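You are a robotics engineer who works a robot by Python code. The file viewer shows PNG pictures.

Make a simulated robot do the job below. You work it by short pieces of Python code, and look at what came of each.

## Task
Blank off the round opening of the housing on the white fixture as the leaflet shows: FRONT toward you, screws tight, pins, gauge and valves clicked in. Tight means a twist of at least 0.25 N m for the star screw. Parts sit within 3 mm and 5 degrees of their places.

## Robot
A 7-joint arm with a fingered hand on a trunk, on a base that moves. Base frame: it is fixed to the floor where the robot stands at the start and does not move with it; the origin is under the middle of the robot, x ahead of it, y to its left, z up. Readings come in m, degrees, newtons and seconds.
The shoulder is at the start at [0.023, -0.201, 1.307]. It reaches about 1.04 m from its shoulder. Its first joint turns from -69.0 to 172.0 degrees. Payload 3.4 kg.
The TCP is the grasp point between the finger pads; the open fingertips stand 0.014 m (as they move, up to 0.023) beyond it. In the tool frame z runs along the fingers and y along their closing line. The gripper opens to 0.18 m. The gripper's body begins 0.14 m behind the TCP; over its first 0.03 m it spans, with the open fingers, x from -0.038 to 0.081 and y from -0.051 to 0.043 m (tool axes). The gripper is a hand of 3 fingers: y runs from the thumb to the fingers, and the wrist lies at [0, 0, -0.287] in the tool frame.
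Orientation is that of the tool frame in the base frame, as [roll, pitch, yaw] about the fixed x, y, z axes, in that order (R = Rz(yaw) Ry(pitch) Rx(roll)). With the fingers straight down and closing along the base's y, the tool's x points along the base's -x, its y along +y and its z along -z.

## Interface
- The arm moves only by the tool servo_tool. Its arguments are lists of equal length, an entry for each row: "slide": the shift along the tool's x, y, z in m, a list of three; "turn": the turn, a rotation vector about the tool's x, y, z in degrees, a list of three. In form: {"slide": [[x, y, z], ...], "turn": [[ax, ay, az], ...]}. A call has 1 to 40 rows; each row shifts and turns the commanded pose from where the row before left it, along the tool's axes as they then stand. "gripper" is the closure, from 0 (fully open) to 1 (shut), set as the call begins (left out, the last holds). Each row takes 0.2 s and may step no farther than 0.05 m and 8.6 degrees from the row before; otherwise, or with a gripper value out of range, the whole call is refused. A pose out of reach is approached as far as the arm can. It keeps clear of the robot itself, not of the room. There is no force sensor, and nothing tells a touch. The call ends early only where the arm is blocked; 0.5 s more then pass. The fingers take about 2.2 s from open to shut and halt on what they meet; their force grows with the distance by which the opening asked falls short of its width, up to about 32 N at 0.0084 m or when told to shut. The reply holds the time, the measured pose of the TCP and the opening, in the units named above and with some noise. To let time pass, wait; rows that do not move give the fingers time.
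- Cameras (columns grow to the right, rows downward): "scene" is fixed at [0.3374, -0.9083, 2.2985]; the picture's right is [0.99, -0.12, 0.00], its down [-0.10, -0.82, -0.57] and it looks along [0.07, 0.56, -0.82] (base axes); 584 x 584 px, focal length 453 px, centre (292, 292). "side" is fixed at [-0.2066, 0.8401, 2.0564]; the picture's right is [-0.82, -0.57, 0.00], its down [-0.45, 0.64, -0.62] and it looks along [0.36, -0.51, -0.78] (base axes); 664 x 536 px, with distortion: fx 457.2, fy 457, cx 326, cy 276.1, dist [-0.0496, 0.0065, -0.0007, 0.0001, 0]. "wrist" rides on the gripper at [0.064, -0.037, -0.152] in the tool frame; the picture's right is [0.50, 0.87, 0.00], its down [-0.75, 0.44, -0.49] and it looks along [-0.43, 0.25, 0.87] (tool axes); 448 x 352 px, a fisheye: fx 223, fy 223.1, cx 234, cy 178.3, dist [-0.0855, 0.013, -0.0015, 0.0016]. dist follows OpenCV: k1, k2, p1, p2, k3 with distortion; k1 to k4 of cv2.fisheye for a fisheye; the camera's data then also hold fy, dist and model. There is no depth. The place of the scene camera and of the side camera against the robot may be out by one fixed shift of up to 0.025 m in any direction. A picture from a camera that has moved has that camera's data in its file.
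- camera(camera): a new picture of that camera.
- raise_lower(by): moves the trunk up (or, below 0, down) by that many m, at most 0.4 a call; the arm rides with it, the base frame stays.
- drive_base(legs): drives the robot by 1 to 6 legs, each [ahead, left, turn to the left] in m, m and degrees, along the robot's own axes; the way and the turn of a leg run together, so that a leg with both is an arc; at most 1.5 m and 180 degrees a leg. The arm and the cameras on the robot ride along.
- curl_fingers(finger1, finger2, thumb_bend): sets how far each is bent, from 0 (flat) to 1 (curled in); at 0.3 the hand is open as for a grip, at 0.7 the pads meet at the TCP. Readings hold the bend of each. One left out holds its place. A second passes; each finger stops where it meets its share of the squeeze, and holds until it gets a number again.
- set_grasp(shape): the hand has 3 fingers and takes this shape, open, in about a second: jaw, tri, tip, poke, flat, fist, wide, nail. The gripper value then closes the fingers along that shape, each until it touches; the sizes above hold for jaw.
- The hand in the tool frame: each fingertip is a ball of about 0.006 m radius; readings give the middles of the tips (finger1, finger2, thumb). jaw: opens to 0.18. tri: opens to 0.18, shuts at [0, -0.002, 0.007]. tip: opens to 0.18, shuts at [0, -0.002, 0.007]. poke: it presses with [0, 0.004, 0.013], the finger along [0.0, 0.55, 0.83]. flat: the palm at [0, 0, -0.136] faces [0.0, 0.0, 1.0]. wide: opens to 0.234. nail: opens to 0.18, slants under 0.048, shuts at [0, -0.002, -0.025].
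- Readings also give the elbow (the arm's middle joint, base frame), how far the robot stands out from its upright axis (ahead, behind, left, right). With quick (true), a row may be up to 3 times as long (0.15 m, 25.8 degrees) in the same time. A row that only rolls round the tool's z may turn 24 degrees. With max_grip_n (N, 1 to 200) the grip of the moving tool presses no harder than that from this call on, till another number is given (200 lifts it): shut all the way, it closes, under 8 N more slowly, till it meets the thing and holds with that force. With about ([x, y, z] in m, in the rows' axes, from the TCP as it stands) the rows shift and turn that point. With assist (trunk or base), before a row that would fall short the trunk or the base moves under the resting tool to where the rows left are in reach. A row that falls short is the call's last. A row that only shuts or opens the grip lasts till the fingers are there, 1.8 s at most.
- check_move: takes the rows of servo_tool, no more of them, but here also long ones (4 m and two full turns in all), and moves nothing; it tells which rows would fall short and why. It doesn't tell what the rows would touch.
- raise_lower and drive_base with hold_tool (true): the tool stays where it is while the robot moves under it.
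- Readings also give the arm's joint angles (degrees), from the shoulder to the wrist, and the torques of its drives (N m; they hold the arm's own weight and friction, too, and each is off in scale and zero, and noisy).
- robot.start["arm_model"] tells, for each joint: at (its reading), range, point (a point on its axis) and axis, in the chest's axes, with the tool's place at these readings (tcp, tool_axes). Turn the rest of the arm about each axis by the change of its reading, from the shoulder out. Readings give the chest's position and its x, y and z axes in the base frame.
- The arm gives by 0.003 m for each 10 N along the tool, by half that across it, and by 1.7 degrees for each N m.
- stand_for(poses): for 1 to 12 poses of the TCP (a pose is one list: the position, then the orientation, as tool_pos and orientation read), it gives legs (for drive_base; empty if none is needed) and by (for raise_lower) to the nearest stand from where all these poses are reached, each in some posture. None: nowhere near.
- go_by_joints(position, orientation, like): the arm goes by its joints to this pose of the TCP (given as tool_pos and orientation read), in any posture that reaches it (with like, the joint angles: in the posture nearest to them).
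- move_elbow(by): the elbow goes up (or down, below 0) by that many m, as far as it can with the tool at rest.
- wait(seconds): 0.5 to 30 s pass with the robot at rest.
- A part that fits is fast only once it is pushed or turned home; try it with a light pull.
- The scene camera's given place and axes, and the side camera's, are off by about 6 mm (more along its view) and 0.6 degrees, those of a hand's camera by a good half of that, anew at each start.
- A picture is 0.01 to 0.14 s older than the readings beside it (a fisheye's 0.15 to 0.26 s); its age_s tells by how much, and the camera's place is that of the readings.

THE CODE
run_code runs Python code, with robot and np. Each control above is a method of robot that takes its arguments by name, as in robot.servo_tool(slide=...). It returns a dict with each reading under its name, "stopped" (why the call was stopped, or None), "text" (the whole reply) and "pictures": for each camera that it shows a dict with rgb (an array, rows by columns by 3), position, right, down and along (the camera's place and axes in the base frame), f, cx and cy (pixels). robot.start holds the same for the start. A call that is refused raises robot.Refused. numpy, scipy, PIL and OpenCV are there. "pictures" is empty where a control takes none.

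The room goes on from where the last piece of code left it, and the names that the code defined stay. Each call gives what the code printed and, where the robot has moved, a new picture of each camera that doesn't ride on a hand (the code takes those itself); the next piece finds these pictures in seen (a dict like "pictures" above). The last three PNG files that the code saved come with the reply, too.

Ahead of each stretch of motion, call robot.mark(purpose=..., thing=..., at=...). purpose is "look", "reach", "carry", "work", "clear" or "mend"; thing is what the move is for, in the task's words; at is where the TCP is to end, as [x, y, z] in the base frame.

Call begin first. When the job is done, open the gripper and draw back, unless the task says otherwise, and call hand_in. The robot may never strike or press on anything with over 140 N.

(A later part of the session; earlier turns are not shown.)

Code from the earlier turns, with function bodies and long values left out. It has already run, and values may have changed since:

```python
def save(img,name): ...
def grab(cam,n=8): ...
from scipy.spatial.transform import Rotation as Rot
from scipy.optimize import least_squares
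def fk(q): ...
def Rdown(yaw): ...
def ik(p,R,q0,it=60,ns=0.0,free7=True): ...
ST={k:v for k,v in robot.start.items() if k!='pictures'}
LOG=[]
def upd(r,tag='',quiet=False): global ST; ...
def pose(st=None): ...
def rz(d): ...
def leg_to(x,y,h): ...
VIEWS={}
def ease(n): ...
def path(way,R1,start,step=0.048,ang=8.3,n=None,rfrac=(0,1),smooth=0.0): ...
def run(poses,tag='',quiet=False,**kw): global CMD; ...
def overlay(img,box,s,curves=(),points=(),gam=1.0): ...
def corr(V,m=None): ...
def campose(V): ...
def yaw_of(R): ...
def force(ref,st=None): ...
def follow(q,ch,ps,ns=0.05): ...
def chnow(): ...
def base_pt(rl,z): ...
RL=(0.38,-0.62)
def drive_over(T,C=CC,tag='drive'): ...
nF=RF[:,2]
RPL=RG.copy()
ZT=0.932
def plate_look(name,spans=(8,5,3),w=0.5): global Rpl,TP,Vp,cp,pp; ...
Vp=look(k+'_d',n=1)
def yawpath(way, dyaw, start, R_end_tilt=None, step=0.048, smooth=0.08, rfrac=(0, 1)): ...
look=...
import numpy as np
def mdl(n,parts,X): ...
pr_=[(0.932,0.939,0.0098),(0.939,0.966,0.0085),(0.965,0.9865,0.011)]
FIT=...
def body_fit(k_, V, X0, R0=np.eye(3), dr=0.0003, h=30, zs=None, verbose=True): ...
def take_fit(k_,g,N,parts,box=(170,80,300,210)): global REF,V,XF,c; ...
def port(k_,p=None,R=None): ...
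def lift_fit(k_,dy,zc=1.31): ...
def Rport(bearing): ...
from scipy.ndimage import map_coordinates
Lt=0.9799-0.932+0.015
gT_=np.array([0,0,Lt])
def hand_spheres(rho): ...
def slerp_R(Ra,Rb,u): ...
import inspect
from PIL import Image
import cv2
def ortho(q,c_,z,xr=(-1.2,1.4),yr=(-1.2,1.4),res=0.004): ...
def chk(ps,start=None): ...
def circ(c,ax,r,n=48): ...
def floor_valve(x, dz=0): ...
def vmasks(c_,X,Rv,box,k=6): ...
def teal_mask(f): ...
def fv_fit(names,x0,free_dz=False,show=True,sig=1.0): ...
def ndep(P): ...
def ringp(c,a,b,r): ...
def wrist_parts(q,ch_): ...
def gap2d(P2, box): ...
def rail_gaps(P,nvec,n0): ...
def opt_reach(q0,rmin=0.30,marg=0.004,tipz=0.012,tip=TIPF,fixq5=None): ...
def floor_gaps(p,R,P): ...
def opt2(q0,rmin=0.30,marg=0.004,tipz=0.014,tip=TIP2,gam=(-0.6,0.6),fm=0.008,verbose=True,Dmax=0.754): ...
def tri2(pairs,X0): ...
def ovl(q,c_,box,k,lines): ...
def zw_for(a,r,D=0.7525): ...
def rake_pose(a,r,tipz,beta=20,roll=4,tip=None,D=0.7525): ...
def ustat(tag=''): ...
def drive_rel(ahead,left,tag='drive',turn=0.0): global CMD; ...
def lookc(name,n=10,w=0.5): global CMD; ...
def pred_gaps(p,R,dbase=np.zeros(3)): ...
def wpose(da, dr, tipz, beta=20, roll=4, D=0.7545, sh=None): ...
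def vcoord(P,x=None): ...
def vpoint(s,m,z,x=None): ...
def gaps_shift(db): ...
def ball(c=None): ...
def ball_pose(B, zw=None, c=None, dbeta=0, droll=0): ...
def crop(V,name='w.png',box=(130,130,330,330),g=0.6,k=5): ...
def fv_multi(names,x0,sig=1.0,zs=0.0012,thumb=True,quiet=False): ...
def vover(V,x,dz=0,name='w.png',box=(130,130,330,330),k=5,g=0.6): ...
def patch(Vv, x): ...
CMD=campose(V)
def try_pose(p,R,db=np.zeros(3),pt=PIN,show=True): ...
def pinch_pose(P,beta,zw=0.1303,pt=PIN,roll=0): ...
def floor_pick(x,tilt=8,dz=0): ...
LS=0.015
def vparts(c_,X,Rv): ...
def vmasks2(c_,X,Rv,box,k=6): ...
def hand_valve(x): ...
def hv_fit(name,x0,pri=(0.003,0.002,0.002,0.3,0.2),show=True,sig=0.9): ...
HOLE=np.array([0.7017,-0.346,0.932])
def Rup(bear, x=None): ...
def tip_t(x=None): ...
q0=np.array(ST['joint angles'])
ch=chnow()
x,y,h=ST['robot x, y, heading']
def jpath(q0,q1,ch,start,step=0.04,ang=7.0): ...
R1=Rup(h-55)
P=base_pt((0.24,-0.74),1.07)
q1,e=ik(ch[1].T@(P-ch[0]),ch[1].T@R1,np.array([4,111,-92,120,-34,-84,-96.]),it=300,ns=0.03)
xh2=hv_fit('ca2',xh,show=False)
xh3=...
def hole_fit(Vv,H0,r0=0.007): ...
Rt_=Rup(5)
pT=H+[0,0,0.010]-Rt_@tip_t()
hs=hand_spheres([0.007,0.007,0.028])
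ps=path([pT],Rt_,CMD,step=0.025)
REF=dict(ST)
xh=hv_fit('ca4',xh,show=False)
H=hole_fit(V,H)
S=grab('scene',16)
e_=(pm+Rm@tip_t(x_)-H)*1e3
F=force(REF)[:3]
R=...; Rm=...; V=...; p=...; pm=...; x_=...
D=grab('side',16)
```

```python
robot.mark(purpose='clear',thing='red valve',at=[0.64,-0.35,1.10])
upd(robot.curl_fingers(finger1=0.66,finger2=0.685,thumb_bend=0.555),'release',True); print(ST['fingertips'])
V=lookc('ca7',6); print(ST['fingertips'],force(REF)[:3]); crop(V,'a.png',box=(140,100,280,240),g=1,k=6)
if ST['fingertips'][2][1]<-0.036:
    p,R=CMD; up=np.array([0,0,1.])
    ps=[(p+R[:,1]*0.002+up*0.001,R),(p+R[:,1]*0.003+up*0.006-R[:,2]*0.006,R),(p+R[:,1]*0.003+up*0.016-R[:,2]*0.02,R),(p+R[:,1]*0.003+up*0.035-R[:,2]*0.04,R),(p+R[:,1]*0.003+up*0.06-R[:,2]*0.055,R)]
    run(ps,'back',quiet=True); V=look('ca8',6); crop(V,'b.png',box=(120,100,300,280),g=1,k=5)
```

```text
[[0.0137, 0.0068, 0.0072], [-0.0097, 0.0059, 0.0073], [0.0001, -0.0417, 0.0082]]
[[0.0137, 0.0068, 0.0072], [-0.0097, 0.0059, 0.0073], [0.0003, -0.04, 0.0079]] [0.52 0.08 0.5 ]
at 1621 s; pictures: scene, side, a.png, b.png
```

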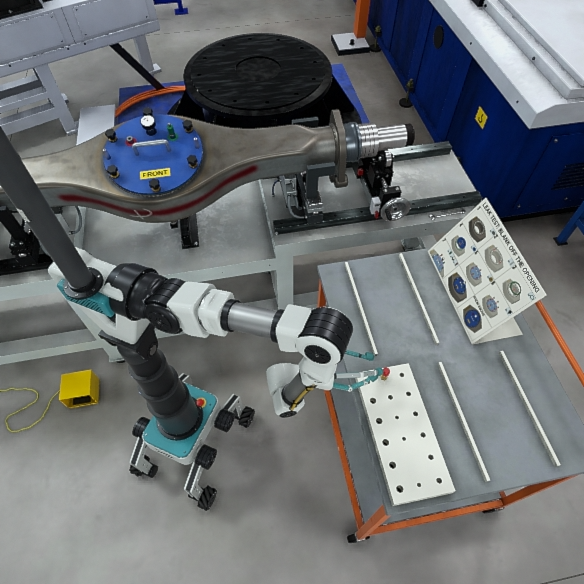

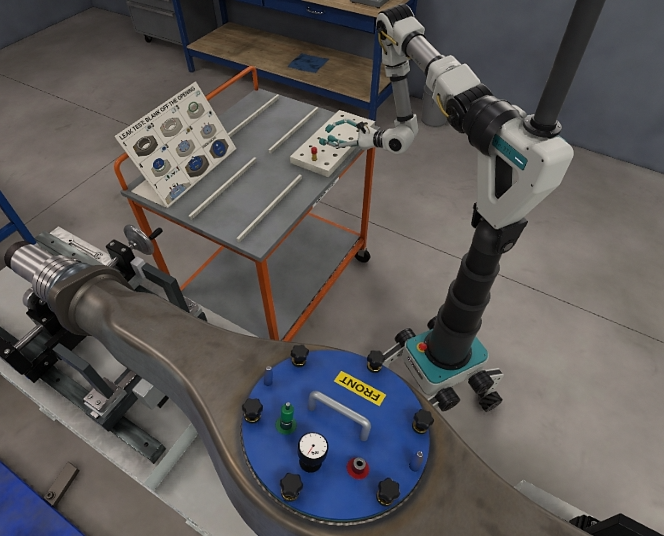

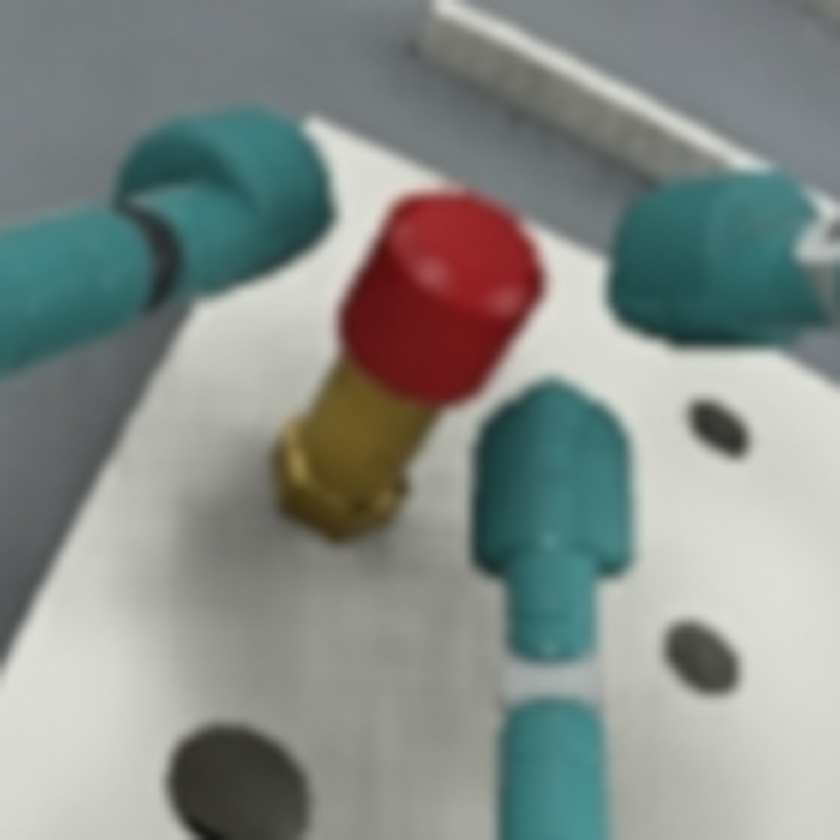

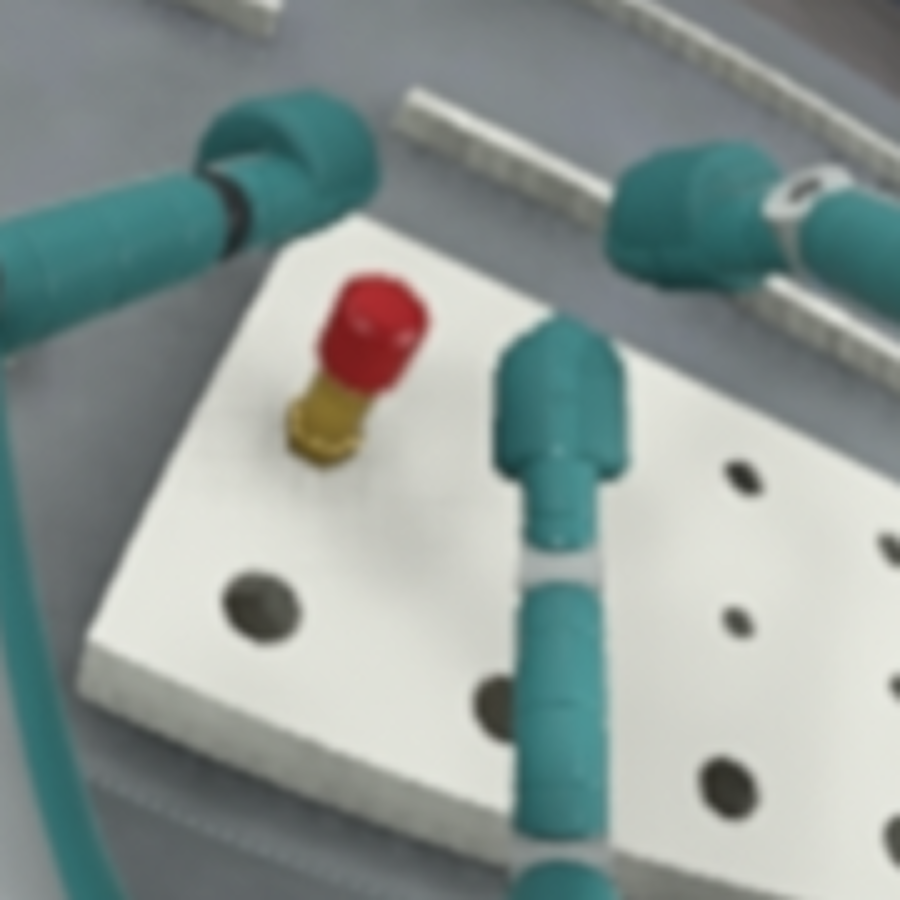

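```python
t0=VIEWS['R_a']['st']['time_s']; W_=port('R')
for i,(t,s) in enumerate(LOG):
    if t0-6<=s['time_s']<=t0+75 and t!='wait':
        p,R=pose(s); tp=np.array(s['fingertips'])
        print(i,t,s['time_s'],'h',((p-W_)@RPL*1e3).round(1) if p[1]>0.3 else p,'yaw',round(yaw_of(R)),'w',s['grip_width'],'r',(np.hypot(tp[:,0],tp[:,1])*1e3).round(1),'z',(tp[:,2]*1e3).round(0),np.round(s['joint angles']).astype(int).tolist() if t in('hover','down','lift','drive') else '',s['robot x, y, heading'] if t=='drive' else '')
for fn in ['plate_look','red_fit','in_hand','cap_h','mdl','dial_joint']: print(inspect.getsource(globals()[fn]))
print(pr_,Lt,gT_)
```

```text
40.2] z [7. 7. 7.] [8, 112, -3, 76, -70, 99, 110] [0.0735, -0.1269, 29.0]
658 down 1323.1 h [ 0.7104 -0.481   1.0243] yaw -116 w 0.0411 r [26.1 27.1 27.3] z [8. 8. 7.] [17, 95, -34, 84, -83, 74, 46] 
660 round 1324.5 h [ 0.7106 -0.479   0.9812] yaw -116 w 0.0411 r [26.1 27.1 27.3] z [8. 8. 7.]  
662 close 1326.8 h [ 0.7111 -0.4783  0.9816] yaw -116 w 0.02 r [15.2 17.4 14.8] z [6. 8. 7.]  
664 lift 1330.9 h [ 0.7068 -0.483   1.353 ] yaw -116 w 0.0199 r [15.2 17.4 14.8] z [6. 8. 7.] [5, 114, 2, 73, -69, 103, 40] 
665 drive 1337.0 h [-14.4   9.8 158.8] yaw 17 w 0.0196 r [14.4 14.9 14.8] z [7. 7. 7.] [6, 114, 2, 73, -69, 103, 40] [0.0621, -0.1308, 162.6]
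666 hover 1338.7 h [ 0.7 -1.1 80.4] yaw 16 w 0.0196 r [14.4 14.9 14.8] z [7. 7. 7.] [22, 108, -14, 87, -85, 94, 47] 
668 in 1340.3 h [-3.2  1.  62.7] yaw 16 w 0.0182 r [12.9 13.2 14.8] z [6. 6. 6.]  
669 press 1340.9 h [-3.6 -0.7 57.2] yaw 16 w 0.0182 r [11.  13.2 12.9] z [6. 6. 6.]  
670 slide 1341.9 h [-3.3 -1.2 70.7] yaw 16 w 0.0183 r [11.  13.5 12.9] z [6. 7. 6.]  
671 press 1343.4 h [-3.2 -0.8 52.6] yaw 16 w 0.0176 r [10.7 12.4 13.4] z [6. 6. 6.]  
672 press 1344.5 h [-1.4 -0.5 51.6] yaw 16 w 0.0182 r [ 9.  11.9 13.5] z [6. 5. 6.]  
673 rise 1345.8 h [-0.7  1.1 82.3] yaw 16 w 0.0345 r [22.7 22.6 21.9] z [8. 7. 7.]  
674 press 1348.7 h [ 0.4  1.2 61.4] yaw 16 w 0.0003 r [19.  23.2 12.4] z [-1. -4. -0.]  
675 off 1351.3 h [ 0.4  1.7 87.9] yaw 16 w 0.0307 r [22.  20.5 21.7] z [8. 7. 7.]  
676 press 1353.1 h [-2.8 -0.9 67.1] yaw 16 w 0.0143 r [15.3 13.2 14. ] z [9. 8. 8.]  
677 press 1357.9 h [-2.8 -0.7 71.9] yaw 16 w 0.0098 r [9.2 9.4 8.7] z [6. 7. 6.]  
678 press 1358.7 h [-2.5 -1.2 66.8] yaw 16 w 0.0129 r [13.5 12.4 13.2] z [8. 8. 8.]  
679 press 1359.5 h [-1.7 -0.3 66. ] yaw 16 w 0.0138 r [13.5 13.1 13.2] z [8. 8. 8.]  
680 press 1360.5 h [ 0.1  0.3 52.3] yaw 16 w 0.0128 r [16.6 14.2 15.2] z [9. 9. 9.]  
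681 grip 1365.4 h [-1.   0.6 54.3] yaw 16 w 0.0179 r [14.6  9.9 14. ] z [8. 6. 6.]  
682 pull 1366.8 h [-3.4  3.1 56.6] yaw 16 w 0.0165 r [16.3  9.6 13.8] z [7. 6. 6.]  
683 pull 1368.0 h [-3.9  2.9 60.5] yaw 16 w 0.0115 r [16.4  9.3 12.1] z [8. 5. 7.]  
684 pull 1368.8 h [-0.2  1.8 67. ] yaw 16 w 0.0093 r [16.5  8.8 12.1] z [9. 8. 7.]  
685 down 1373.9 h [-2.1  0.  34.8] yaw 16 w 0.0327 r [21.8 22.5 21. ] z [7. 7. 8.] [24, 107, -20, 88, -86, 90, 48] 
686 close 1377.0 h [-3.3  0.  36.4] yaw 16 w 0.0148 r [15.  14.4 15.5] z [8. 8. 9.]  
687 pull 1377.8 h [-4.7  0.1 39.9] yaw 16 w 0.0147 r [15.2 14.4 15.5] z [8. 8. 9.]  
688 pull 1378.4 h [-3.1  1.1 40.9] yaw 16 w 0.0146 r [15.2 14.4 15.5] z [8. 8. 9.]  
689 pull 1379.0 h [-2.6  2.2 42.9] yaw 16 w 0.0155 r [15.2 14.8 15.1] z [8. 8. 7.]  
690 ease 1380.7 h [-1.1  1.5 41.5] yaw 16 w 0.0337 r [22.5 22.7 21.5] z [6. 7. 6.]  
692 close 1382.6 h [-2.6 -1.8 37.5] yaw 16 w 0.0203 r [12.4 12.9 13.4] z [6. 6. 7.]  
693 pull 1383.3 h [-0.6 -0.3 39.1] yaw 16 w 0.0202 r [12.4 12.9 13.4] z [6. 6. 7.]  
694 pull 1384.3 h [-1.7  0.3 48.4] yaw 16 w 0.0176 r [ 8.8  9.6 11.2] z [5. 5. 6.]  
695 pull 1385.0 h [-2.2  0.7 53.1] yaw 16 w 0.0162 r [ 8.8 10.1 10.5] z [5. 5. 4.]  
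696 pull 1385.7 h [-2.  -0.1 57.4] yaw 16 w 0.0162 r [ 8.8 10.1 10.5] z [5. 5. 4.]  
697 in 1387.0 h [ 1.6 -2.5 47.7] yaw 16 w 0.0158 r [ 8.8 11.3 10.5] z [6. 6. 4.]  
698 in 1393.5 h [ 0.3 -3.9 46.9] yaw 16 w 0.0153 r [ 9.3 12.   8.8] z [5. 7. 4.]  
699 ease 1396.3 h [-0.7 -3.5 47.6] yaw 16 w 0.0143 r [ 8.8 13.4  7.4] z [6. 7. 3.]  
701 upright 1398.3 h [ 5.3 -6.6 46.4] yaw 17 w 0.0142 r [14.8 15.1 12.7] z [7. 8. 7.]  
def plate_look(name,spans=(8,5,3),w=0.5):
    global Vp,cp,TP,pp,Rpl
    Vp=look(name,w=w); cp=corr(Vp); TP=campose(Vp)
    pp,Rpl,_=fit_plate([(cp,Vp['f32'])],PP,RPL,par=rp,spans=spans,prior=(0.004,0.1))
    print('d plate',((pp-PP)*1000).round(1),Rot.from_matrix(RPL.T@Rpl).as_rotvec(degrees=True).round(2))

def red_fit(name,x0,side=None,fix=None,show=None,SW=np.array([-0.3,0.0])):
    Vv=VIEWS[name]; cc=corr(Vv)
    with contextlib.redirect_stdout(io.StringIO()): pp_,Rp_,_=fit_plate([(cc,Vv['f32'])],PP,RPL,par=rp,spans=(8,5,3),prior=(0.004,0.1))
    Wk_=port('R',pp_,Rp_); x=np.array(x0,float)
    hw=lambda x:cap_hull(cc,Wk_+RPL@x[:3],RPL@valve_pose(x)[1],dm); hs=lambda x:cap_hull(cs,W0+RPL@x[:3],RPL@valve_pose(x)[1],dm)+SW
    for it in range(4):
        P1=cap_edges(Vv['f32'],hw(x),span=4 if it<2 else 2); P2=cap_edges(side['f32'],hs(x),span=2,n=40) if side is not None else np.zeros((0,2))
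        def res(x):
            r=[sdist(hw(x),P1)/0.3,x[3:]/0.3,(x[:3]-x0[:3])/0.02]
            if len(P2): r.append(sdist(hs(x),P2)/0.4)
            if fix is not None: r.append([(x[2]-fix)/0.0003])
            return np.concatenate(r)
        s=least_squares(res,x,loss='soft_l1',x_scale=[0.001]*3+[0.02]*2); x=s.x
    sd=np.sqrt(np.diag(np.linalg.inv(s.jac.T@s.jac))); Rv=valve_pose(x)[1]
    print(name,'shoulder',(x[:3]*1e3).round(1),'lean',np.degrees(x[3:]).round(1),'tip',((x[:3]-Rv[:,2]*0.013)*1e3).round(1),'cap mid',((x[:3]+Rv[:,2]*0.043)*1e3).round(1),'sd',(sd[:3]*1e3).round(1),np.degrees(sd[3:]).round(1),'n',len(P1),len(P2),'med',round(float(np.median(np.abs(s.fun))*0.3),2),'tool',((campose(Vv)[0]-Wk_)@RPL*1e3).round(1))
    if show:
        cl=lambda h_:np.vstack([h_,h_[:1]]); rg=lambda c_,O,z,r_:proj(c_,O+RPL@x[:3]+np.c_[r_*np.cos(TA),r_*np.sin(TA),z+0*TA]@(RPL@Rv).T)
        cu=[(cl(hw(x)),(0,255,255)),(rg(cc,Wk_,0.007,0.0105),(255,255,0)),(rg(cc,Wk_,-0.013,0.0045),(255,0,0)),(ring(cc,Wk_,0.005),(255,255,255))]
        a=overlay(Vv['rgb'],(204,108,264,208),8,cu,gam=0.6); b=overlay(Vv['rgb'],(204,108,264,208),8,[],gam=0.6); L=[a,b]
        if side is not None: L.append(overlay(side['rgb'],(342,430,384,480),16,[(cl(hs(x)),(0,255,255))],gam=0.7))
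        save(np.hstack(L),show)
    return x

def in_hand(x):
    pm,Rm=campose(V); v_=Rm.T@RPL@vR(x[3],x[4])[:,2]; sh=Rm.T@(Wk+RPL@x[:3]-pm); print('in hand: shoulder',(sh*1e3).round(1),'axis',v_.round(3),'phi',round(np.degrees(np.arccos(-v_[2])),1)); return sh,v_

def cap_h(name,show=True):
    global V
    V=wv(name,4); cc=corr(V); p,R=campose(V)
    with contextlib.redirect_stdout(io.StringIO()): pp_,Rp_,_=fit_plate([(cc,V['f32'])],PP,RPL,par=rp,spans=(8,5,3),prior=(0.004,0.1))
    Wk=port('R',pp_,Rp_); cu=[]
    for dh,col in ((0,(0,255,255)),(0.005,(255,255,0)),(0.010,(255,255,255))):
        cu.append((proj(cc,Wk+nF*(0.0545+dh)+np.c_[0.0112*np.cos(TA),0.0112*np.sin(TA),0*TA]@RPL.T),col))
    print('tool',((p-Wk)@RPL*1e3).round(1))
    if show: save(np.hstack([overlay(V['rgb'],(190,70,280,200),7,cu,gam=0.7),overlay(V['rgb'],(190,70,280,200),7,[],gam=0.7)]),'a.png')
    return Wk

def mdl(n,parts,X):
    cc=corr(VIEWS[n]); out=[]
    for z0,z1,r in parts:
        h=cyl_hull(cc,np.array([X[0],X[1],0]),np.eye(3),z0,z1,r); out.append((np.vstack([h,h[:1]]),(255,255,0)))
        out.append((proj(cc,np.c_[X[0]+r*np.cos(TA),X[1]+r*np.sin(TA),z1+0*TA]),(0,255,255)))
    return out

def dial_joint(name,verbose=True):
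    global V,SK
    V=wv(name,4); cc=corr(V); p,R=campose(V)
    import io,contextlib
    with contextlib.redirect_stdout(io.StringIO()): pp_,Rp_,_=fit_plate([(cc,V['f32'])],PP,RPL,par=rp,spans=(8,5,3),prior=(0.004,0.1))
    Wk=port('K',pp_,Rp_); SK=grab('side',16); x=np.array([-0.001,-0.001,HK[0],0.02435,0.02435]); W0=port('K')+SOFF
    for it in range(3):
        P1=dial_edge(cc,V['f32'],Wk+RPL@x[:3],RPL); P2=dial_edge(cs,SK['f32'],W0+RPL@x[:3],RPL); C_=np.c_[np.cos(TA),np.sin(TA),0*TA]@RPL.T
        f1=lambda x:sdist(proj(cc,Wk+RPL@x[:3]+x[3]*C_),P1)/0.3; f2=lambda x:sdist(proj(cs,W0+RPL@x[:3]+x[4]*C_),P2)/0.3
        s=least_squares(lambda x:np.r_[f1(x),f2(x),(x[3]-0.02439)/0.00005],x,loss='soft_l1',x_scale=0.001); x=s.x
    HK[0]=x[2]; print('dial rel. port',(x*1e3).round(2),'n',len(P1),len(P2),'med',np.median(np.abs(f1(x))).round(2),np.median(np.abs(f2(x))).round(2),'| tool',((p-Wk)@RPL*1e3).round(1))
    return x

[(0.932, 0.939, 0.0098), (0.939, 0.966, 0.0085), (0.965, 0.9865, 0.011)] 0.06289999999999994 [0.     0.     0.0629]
at 1621 s; pictures: none, as the robot has not moved
```

```python
def dump(i0,i1,iref,k_):
    W_=port(k_)
    for i in range(i0,i1):
        t,s=LOG[i]; p,R=pose(s); tp=np.array(s['fingertips'])
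        print(i,t,s['time_s'],'h',((p-W_)@RPL*1e3).round(1),'F',(RPL.T@force(LOG[iref][1],s)[:3]).round(1),'w',s['grip_width'],'r',(np.hypot(tp[:,0],tp[:,1])*1e3).round(1),'z',(tp[:,2]*1e3).round(0))
dump(666,697,667,'R')
tg=VIEWS['G_e']['st']['time_s']; ig=[i for i,(t,s) in enumerate(LOG) if s['time_s']==tg][-1]; print()
dump(ig,ig+22,ig,'G')
```

```text
666 hover 1338.7 h [ 0.7 -1.1 80.4] F [-0.1  0.3 -0.5] w 0.0196 r [14.4 14.9 14.8] z [7. 7. 7.]
667 wait 1339.2 h [ 0.7 -1.  80.5] F [0. 0. 0.] w 0.0196 r [14.4 14.9 14.8] z [7. 7. 7.]
668 in 1340.3 h [-3.2  1.  62.7] F [-0.4 -0.4  3.4] w 0.0182 r [12.9 13.2 14.8] z [6. 6. 6.]
669 press 1340.9 h [-3.6 -0.7 57.2] F [-0.7 -0.3  4.9] w 0.0182 r [11.  13.2 12.9] z [6. 6. 6.]
670 slide 1341.9 h [-3.3 -1.2 70.7] F [-0.1  0.2 -0.7] w 0.0183 r [11.  13.5 12.9] z [6. 7. 6.]
671 press 1343.4 h [-3.2 -0.8 52.6] F [-0.5  0.   7.8] w 0.0176 r [10.7 12.4 13.4] z [6. 6. 6.]
672 press 1344.5 h [-1.4 -0.5 51.6] F [-1.3 -0.2 12.1] w 0.0182 r [ 9.  11.9 13.5] z [6. 5. 6.]
673 rise 1345.8 h [-0.7  1.1 82.3] F [ 0.3  0.4 -0.4] w 0.0345 r [22.7 22.6 21.9] z [8. 7. 7.]
674 press 1348.7 h [ 0.4  1.2 61.4] F [-2.5  0.2  3.8] w 0.0003 r [19.  23.2 12.4] z [-1. -4. -0.]
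675 off 1351.3 h [ 0.4  1.7 87.9] F [ 0.4  0.3 -0.6] w 0.0307 r [22.  20.5 21.7] z [8. 7. 7.]
676 press 1353.1 h [-2.8 -0.9 67.1] F [0.8 0.8 5.3] w 0.0143 r [15.3 13.2 14. ] z [9. 8. 8.]
677 press 1357.9 h [-2.8 -0.7 71.9] F [ 1.8  0.5 16.2] w 0.0098 r [9.2 9.4 8.7] z [6. 7. 6.]
678 press 1358.7 h [-2.5 -1.2 66.8] F [ 2.4  1.  16.9] w 0.0129 r [13.5 12.4 13.2] z [8. 8. 8.]
679 press 1359.5 h [-1.7 -0.3 66. ] F [ 2.6  1.4 20.8] w 0.0138 r [13.5 13.1 13.2] z [8. 8. 8.]
680 press 1360.5 h [ 0.1  0.3 52.3] F [0.4 1.4 5.6] w 0.0128 r [16.6 14.2 15.2] z [9. 9. 9.]
681 grip 1365.4 h [-1.   0.6 54.3] F [0.9 1.2 9.3] w 0.0179 r [14.6  9.9 14. ] z [8. 6. 6.]
682 pull 1366.8 h [-3.4  3.1 56.6] F [-1.9  5.9  3.6] w 0.0165 r [16.3  9.6 13.8] z [7. 6. 6.]
683 pull 1368.0 h [-3.9  2.9 60.5] F [-1.6  4.7  4.9] w 0.0115 r [16.4  9.3 12.1] z [8. 5. 7.]
684 pull 1368.8 h [-0.2  1.8 67. ] F [ 0.3  1.5 13.3] w 0.0093 r [16.5  8.8 12.1] z [9. 8. 7.]
685 down 1373.9 h [-2.1  0.  34.8] F [ 0.2  0.  -0.6] w 0.0327 r [21.8 22.5 21. ] z [7. 7. 8.]
686 close 1377.0 h [-3.3  0.  36.4] F [ 0.9 -0.2  0.1] w 0.0148 r [15.  14.4 15.5] z [8. 8. 9.]
687 pull 1377.8 h [-4.7  0.1 39.9] F [ 0.7  0.1 -2.6] w 0.0147 r [15.2 14.4 15.5] z [8. 8. 9.]
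688 pull 1378.4 h [-3.1  1.1 40.9] F [ 0.6  0.2 -5. ] w 0.0146 r [15.2 14.4 15.5] z [8. 8. 9.]
689 pull 1379.0 h [-2.6  2.2 42.9] F [  0.6   0.3 -10.1] w 0.0155 r [15.2 14.8 15.1] z [8. 8. 7.]
690 ease 1380.7 h [-1.1  1.5 41.5] F [ 0.  -0.  -0.5] w 0.0337 r [22.5 22.7 21.5] z [6. 7. 6.]
691 wait 1381.2 h [-1.1  1.4 41.4] F [ 0.3  0.2 -0.1] w 0.0337 r [22.5 22.7 21.5] z [6. 7. 6.]
692 close 1382.6 h [-2.6 -1.8 37.5] F [ 0.3 -0.1 -0.4] w 0.0203 r [12.4 12.9 13.4] z [6. 6. 7.]
693 pull 1383.3 h [-0.6 -0.3 39.1] F [-0.5 -0.6 -7.8] w 0.0202 r [12.4 12.9 13.4] z [6. 6. 7.]
694 pull 1384.3 h [-1.7  0.3 48.4] F [-0.1 -0.2  0.3] w 0.0176 r [ 8.8  9.6 11.2] z [5. 5. 6.]
695 pull 1385.0 h [-2.2  0.7 53.1] F [ 0.2  0.4 -1.1] w 0.0162 r [ 8.8 10.1 10.5] z [5. 5. 4.]
696 pull 1385.7 h [-2.  -0.1 57.4] F [ 0.2  0.4 -0.9] w 0.0162 r [ 8.8 10.1 10.5] z [5. 5. 4.]

619 wait 1218.9 h [-0.3  1.5 64.2] F [0. 0. 0.] w 0.0236 r [16.7 15.3 15. ] z [7. 6. 6.]
620 in 1219.9 h [ 0.1  2.9 45.3] F [ 0.3 -0.4  3.8] w 0.0236 r [16.7 15.3 15. ] z [7. 6. 6.]
621 in 1220.8 h [ 0.2 -0.  43.4] F [-0.3  0.6  3.1] w 0.0233 r [14.9 14.4 16.2] z [6. 6. 6.]
622 press 1221.5 h [-0.3  0.8 39.6] F [-0.4  0.8  8.9] w 0.0233 r [15.8 14.4 16.2] z [6. 6. 6.]
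623 press 1222.2 h [-0.5  1.6 38. ] F [-0.6  0.7 12.6] w 0.024 r [15.8 14.4 16.2] z [6. 6. 6.]
624 press 1222.9 h [ 1.1  2.3 34.6] F [ 1.9  4.4 13.6] w 0.0244 r [14.3 10.9 13.7] z [5. 5. 5.]
625 press 1223.7 h [ 0.9  3.1 31.1] F [ 0.7  4.8 14.6] w 0.0229 r [14.5 10.9 13.1] z [5. 5. 5.]
626 pull 1235.7 h [ 1.5  1.7 43.5] F [ 0.6  2.9 13.1] w 0.0225 r [12.9 12.8 13.1] z [5. 4. 5.]
627 pull 1237.5 h [ 0.7  1.  44.5] F [ 0.8  3.1 13.8] w 0.0222 r [12.9 12.2 14.5] z [5. 7. 5.]
628 press 1244.2 h [-1.4 -2.1 50.9] F [-0.1 -3.6 28.5] w 0.0109 r [10.   9.6 10.5] z [7. 5. 7.]
629 press 1245.1 h [-1.2 -4.8 50.5] F [-1.3 -4.8 33.3] w 0.0115 r [10.   9.8 10.5] z [7. 5. 7.]
630 ease 1251.6 h [ 1.5 -1.  54.3] F [-1.   1.3  8.2] w 0.0073 r [ 9.2 10.3 10.4] z [7. 8. 7.]
631 down 1253.2 h [ 1.7  1.1 32.8] F [-0.  -0.1 -0.1] w 0.0356 r [24.4 24.7 24.6] z [8. 7. 8.]
632 close 1254.9 h [ 0.3  0.  40.2] F [ 1.6 -0.8 13.8] w 0.0212 r [12.2 14.  14.5] z [6. 5. 6.]
633 low 1260.5 h [-0.4 -0.7 25.7] F [ 1.3 -0.6 14.5] w 0.0216 r [11.5 14.  13.6] z [6. 5. 5.]
634 pull 1261.6 h [-1.6  0.2 35.3] F [ 1.2 -0.8 11.7] w 0.0199 r [12.5 14.3 13.8] z [6. 6. 6.]
635 off 1274.5 h [-12.5  17.3 116. ] F [-0.6  1.3 -2.7] w 0.0363 r [23.9 24.4 25.1] z [6. 7. 7.]
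636 drive 1280.4 h [-1275.2  -596.    397.5] F [ 0.4 -1.  -3.8] w 0.0363 r [23.9 24.4 25.1] z [6. 7. 7.]
637 down 1283.1 h [-1358.1  -578.    113.3] F [-0.5 -1.3 -3.4] w 0.0676 r [41.2 39.9 41.7] z [7. 7. 7.]
638 wait 1283.6 h [-1357.8  -578.    113.7] F [-0.2 -1.  -2.7] w 0.0676 r [41.2 39.9 41.7] z [7. 7. 7.]
639 round 1284.7 h [-1371.4  -578.4    72.5] F [ 0.2 -0.9 -1.8] w 0.0676 r [41.2 39.9 41.7] z [7. 7. 7.]
640 wait 1285.2 h [-1371.5  -578.3    72.5] F [-0.3 -1.2 -3. ] w 0.0676 r [41.2 39.9 41.7] z [7. 7. 7.]
at 1621 s; pictures: none, as the robot has not moved
```

```python
FIT['R']['T']=np.array([0.7010,-0.3458,0.981]); T=FIT['R']['T']
q0=np.array(ST['joint angles']); ch=chnow(); R1=Rdown(-50); P=np.array([T[0]-0.01,T[1],1.075])
q1,e=ik(ch[1].T@(P-ch[0]),ch[1].T@R1,np.array([8,112,-55,70,-55,55,-10.]),it=300,ns=0.03); print(q0,q1.round(),e)
ps=jpath(q0,q1,ch,CMD,step=0.045,ang=8.0); ps+=path([[T[0],T[1],1.025]],R1,ps[-1],step=0.03)
hs=hand_spheres([0.027]*3); print(len(ps),'lowest',min(((p+hs[:,:3]@R.T)[:,2]-hs[:,3]).min() for p,R in ps[:-2]).round(3)); print(np.array([p for p,R in ps]).round(3)[::2]); print(chk(ps))
```

```text
[-11.7 107.8 -85.4 124.7 -33.9 -93.6 -91.9] [ 20. 116. -63.  79. -52.  59. -20.] 8.669347246985772e-08
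18 lowest 0.917
[[ 0.652 -0.358  1.037]
 [ 0.678 -0.319  0.996]
 [ 0.697 -0.287  0.969]
 [ 0.709 -0.269  0.958]
 [ 0.716 -0.267  0.962]
 [ 0.717 -0.28   0.981]
 [ 0.71  -0.306  1.016]
 [ 0.696 -0.337  1.062]
 [ 0.696 -0.346  1.05 ]]
every row is in reach
at 1621 s; pictures: scene, side
```

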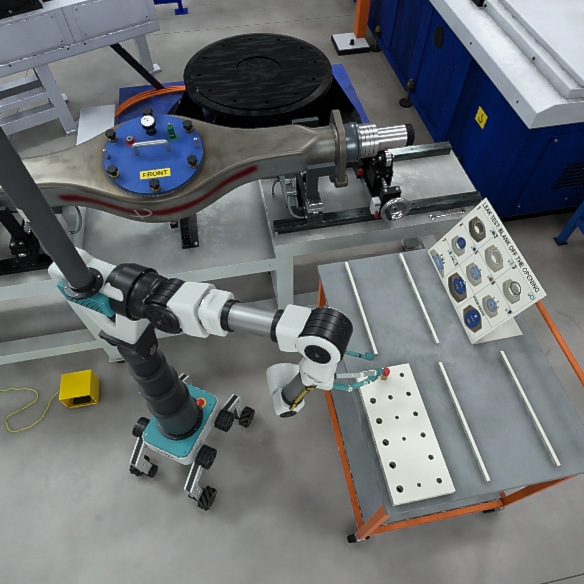

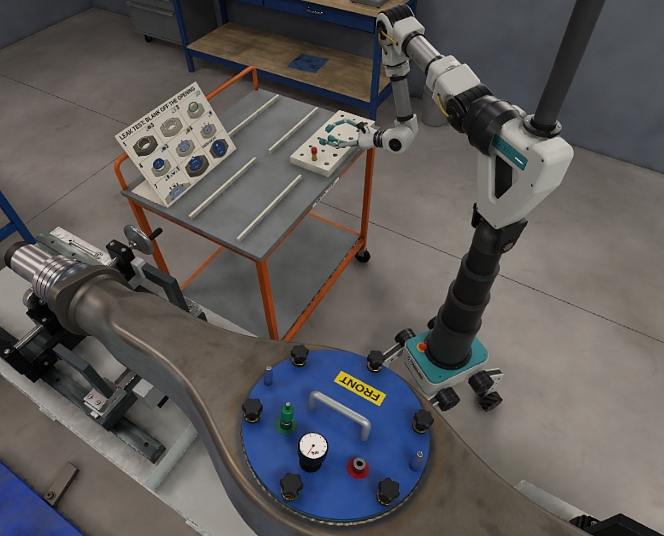

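```python
def jpath2(q0,q1,ch,start,way,step=0.045,ang=8.0):
    pp,RR,_,_=fk(q0); off=start[0]-(ch[0]+ch[1]@pp); Ro=start[1]@(ch[1]@RR).T; m=6
    while True:
        out=[]; Q=[]; base=path(way,start[1],start,step=1,n=m,smooth=0.06); dq=np.zeros(3)
        for u,(P,_) in zip(ease(m),base):
            qq=q0+(q1-q0)*u
            def f(d):
                q=qq.copy(); q[[0,1,3]]+=d; return np.r_[(ch[0]+ch[1]@fk(q)[0]+off*(1-u)-P)*1e3,d*0.02]
            dq=least_squares(f,dq).x; qq[[0,1,3]]+=dq; pp,RR,_,_=fk(qq); Q.append(qq)
            out.append((ch[0]+ch[1]@pp+off*(1-u),slerp_R(Ro,np.eye(3),u)@ch[1]@RR))
        al=[start]+out
        if max(np.linalg.norm(a[0]-b[0]) for a,b in zip(al,al[1:]))<=step and max(np.degrees(Rot.from_matrix(a[1].T@b[1]).magnitude()) for a,b in zip(al,al[1:]))<=ang: return out,np.array(Q)
        m+=1
P=np.array([T[0]-0.005,T[1],1.065]); q1,e=ik(ch[1].T@(P-ch[0]),ch[1].T@R1,q1,it=300,ns=0.03)
ps,Q=jpath2(q0,q1,ch,CMD,[[0.67,-0.35,1.085],P]); ps+=path([[T[0],T[1],1.025]],R1,ps[-1],step=0.03)
print(len(ps),'lowest',min(((p+hs[:,:3]@R.T)[:,2]-hs[:,3]).min() for p,R in ps[:-2]).round(3)); print(Q[::3].round()); msg=chk(ps); print(msg)
hs0=hand_spheres([0.03,0.03,0.04]); print('gap to valve',min((np.linalg.norm(p+hs0[:,:3]@R.T-[T[0],T[1],0.977],axis=1)-hs0[:,3]-0.014).min() for p,R in ps).round(3))
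```

```text
19 lowest 1.006
[[-14. 112. -85. 126. -35. -88. -89.]
 [-19. 130. -80. 127. -38. -59. -76.]
 [-16. 139. -76. 122. -42. -30. -62.]
 [ -5. 138. -72. 112. -46.  -2. -49.]
 [  8. 129. -68.  99. -49.  27. -35.]
 [ 19. 117. -64.  81. -53.  55. -22.]]
every row is in reach
gap to valve 0.031
at 1621 s; pictures: scene, side
```

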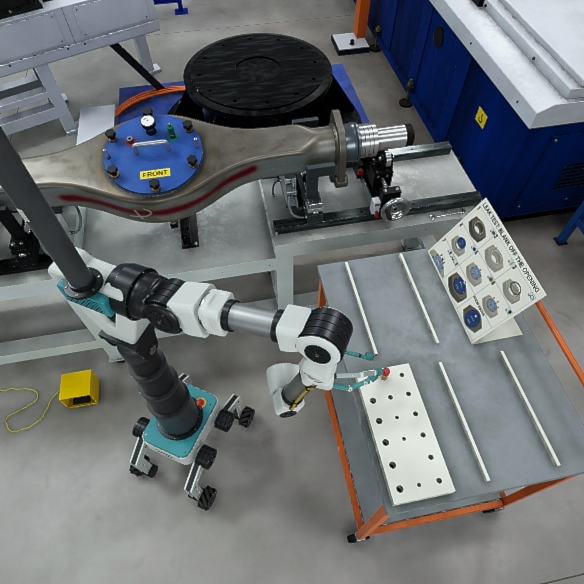

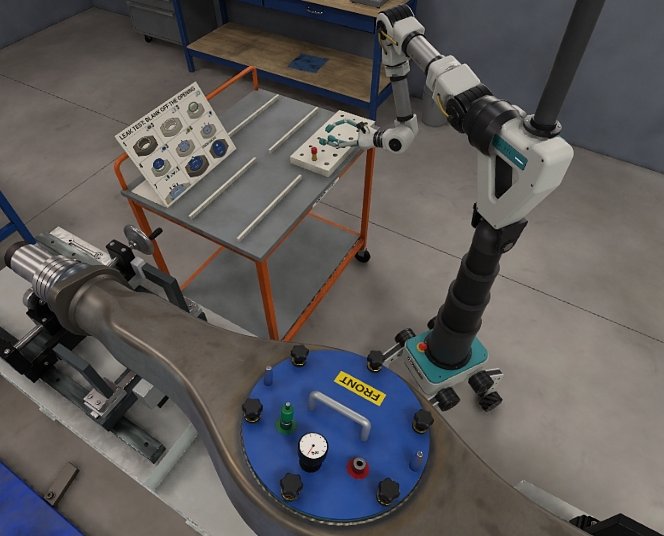

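```python
robot.mark(purpose='reach',thing='red valve',at=list(map(float,T)))
run(ps,'over valve',gripper=0.77,max_grip_n=200)
V=look('R_a'); c=corr(V); XF=body_fit('R',V,np.r_[T[:2],0]); print(XF,CMD[0].round(4))
save(overlay(V['rgb'],(170,60,300,210),6,mdl('R_a',pr_,XF),gam=0.8),'a.png')
```

```text
[over valve] t=1626.1 stop=None pos=[0.7003, -0.3469, 1.0252] ori=[179.7, -0.2, -49.8] w=0.0411 base=[-0.0714, -0.2047, 60.4]
    q=[-19.9, 126.7, -60.9, 85.8, -6.9, 38.2, -47.4] tau=[7.07, 19.54, -0.18, -4.69, 0.18, -0.01, 0.2] chestz=1.3865
    tips=[[0.0247, 0.013, 0.0068], [-0.023, 0.0128, 0.0065], [0.0, -0.0283, 0.0077]] bend=[0.61, 0.61, 0.61]
body d [-1.05  1.46] n 83 med px 0.93
[ 0.7    -0.3443  0.    ] [ 0.7008 -0.3453  1.0254]
at 1627 s; pictures: scene, side, a.png
```

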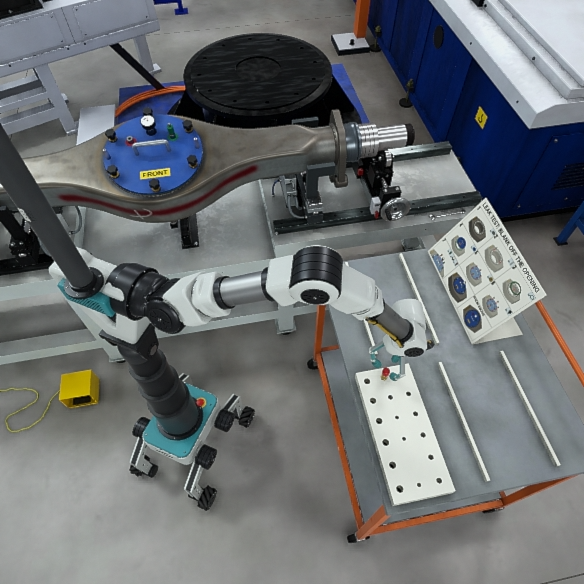

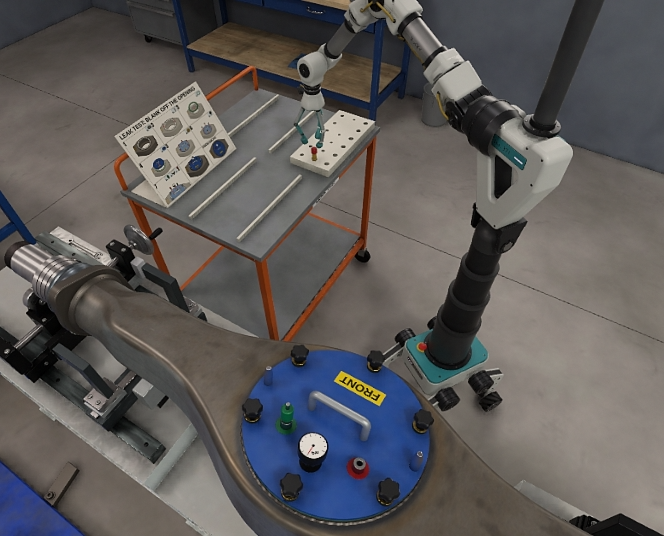

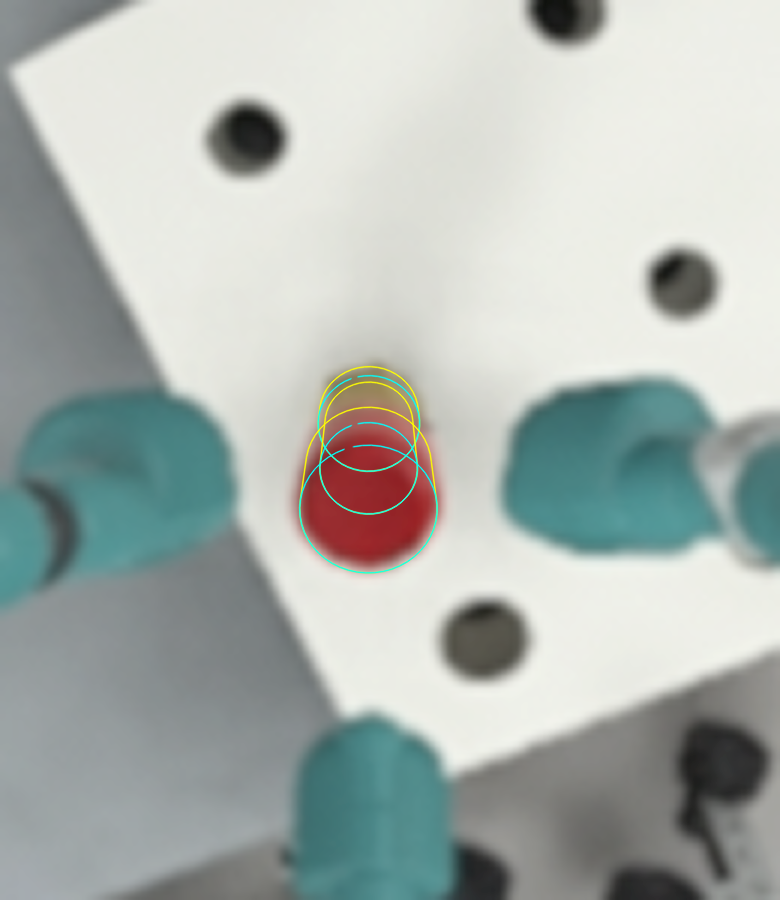

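```python
take_fit('R',0.92,10,pr_)
p,R=CMD; dy=(16-162.6+ST['robot x, y, heading'][2]-yaw_of(R)+180)%360-180; print('dy',dy)
ps=[(p+[0,0,d],R) for d in (0.007,0.018,0.034)]; ps+=yawpath([p+[0,0,0.14],base_pt(RL,1.352)],dy,ps[-1],None,step=0.0499,smooth=0.08,rfrac=(0.1,1))
print(len(ps),chk(ps)); print(follow(np.array(ST['joint angles']),chnow(),ps)[3][::2].round())
```

```text
body d [-1.05  1.46] n 83 med px 0.93
body d [ 1.32 -1.  ] n 105 med px 1.14
offset [ 0.7 -0.3  1.3]
0.0212 [0.0157 0.0169 0.0148] [ 0.42  0.06 -2.85 -0.05 -0.   -0.02]
0.0212 [[0.0137, 0.0076, 0.0066], [-0.0147, 0.0083, 0.0067], [-0.0001, -0.0148, 0.0065]] [ 0.3   0.01 -2.6  -0.04 -0.01 -0.02] [ 0.7014 -0.3454  0.9798]
dy -36.33812944069325
12 every row is in reach
[[-24. 121. -57.  82.  -8.  37. -47.]
 [-20. 123. -59.  83. -10.  39. -46.]
 [-14. 131. -63.  84. -10.  46. -41.]
 [-11. 140. -60.  86. -10.  53. -27.]
 [ -9. 146. -54.  85. -13.  62.  -9.]
 [ -5. 146. -42.  79. -21.  74.  12.]]
at 1631 s; pictures: scene, side, a.png
```

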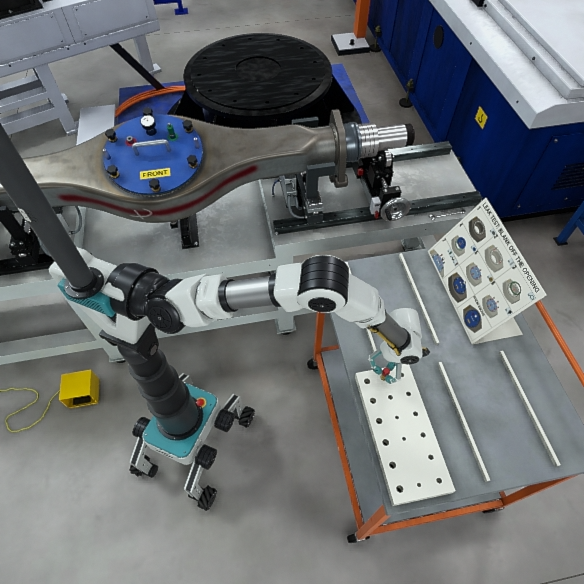

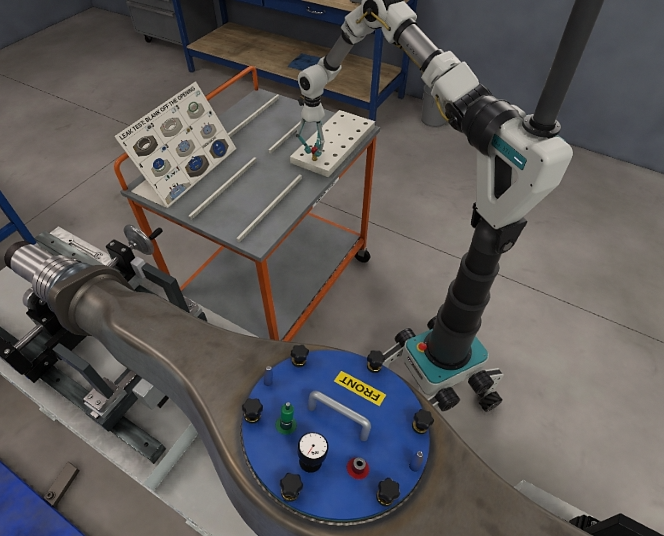

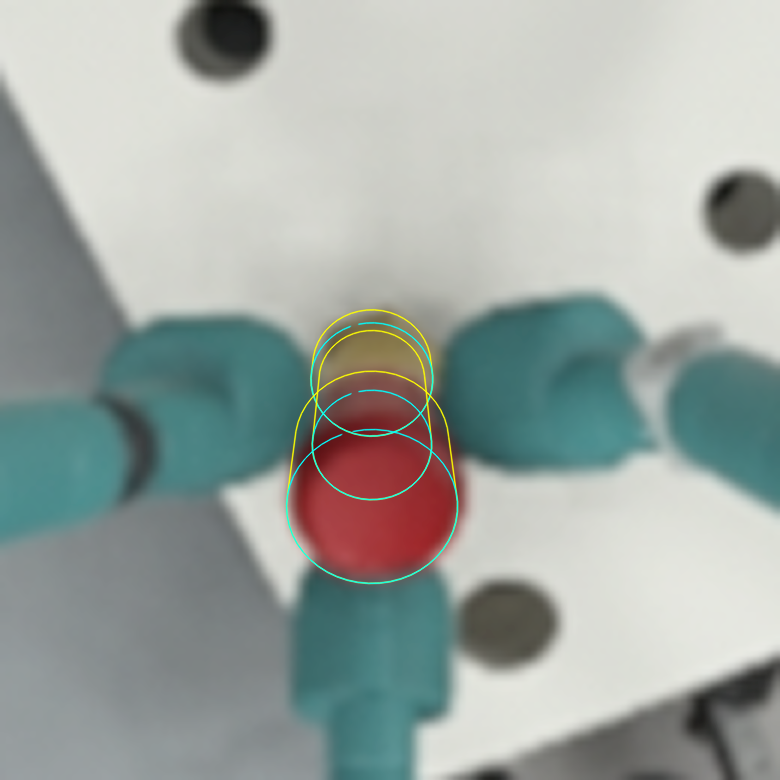

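```python
Lt=float(np.mean([CMD[0][2],ST['tool_pos'][2],VIEWS['R_b']['st']['tool_pos'][2]+0.0006])-ZT+0.015); print(Lt)
lift_fit('R',dy,zc=1.352); print(ST['stopped'],ST['elbow'])
V=lookc('R_d',6); crop(V,'a.png',box=(170,80,300,210),g=0.8,k=6)
```

```text
0.06443933330639882
12 [0.6536, -0.1799, 1.3534] [-2.8, 145.5, -36.8, 78.7, -25.9, 77.4, 19.2] 0.0216 [0.0168 0.0162 0.0143]
None [0.3356, -0.3629, 1.6906]
at 1635 s; pictures: scene, side, a.png
```

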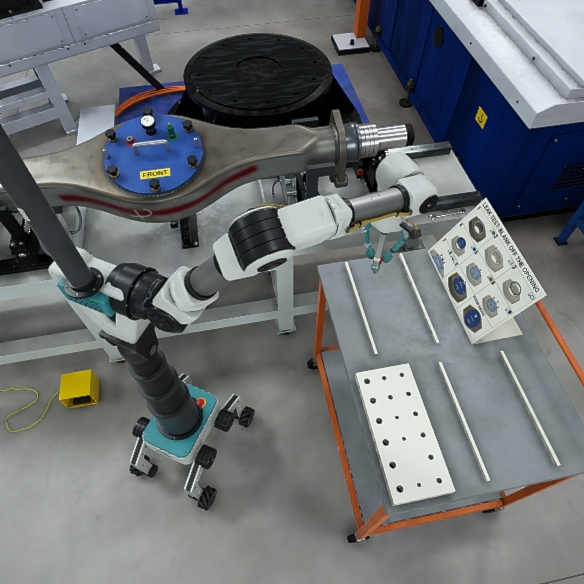

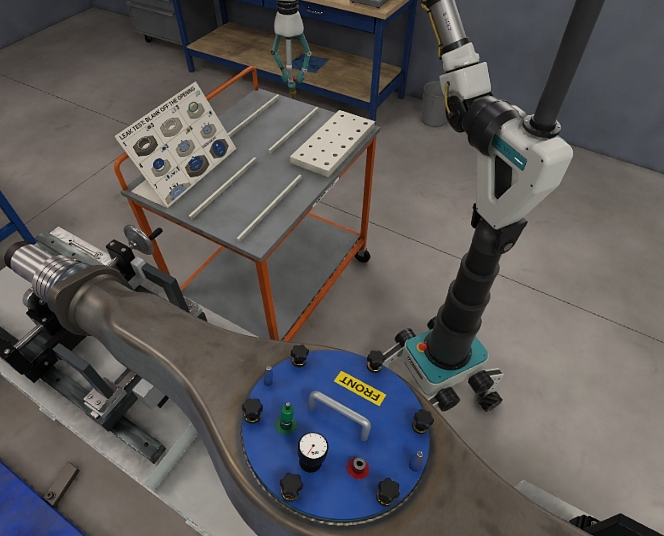

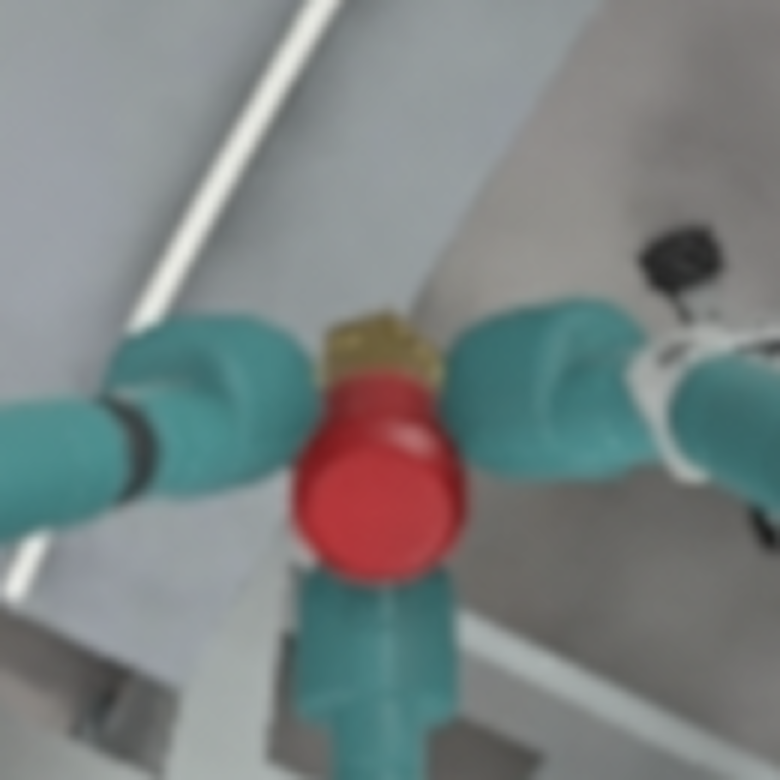

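```python
Hh=port('R')+nF*(Lt+0.017); drive_over(Hh+np.array([0,-0.025,0]))
R1=Rport(252); ps=path([Hh],R1,CMD); ps2=ps+[(Hh-nF*d,R1) for d in (0.015,0.03,0.045)]
q=follow(np.array(ST['joint angles']),chnow(),ps2); msg=chk(ps2); print(q[3].round(),msg)
if msg.startswith('every'):
    run(ps,'hover',quiet=True); print(ST['joint angles'],ST['fingertips'])
    plate_look('R_e2'); REF=dict(ST)
    D=grab('side',16); Image.fromarray(cv2.resize(D['rgb'][400:500,310:410],None,fx=9,fy=9,interpolation=cv2.INTER_CUBIC)).save('s.png'); crop(Vp,'a.png',box=(170,60,300,210),g=0.7,k=6)
```

```text
[drive] t=1639.7 stop=None pos=[-0.121, 0.5756, 1.3529] ori=[-179.8, 0.0, 16.6] w=0.0207 base=[0.065, -0.1217, 163.1]
    q=[-2.7, 145.5, -36.8, 78.6, -25.9, 77.4, 19.1] tau=[7.53, 15.03, 3.04, -7.01, 0.57, 0.06, 0.18] chestz=1.3867
    tips=[[0.0135, 0.0097, 0.0059], [-0.0134, 0.009, 0.007], [-0.0004, -0.0141, 0.0061]] bend=[0.66, 0.66, 0.66]
[[  0. 142. -37.  84. -35.  68.  24.]
 [  3. 141. -38.  90. -44.  60.  31.]
 [  3. 138. -36.  90. -48.  60.  33.]
 [  4. 135. -36.  90. -51.  60.  35.]
 [  4. 133. -35.  90. -54.  60.  37.]] every row is in reach
[6.4, 137.9, -34.5, 91.4, -50.2, 63.2, 36.0] [[0.0119, 0.0094, 0.0057], [-0.0139, 0.0085, 0.0074], [-0.0004, -0.0141, 0.0061]]
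fit [-0.0245  0.5654  1.172 ] [  0.05 -12.68  94.18] par [0.187  0.0082 0.004 ] n [70] med px 0.08 sd [0.27 0.24 0.18] [0.1  0.09 0.1 ] [0. 0. 0.]
d plate [ 1.4 -2.   2.8] [ 0.   -0.04  0.  ]
at 1641 s; pictures: scene, side, s.png, a.png
```

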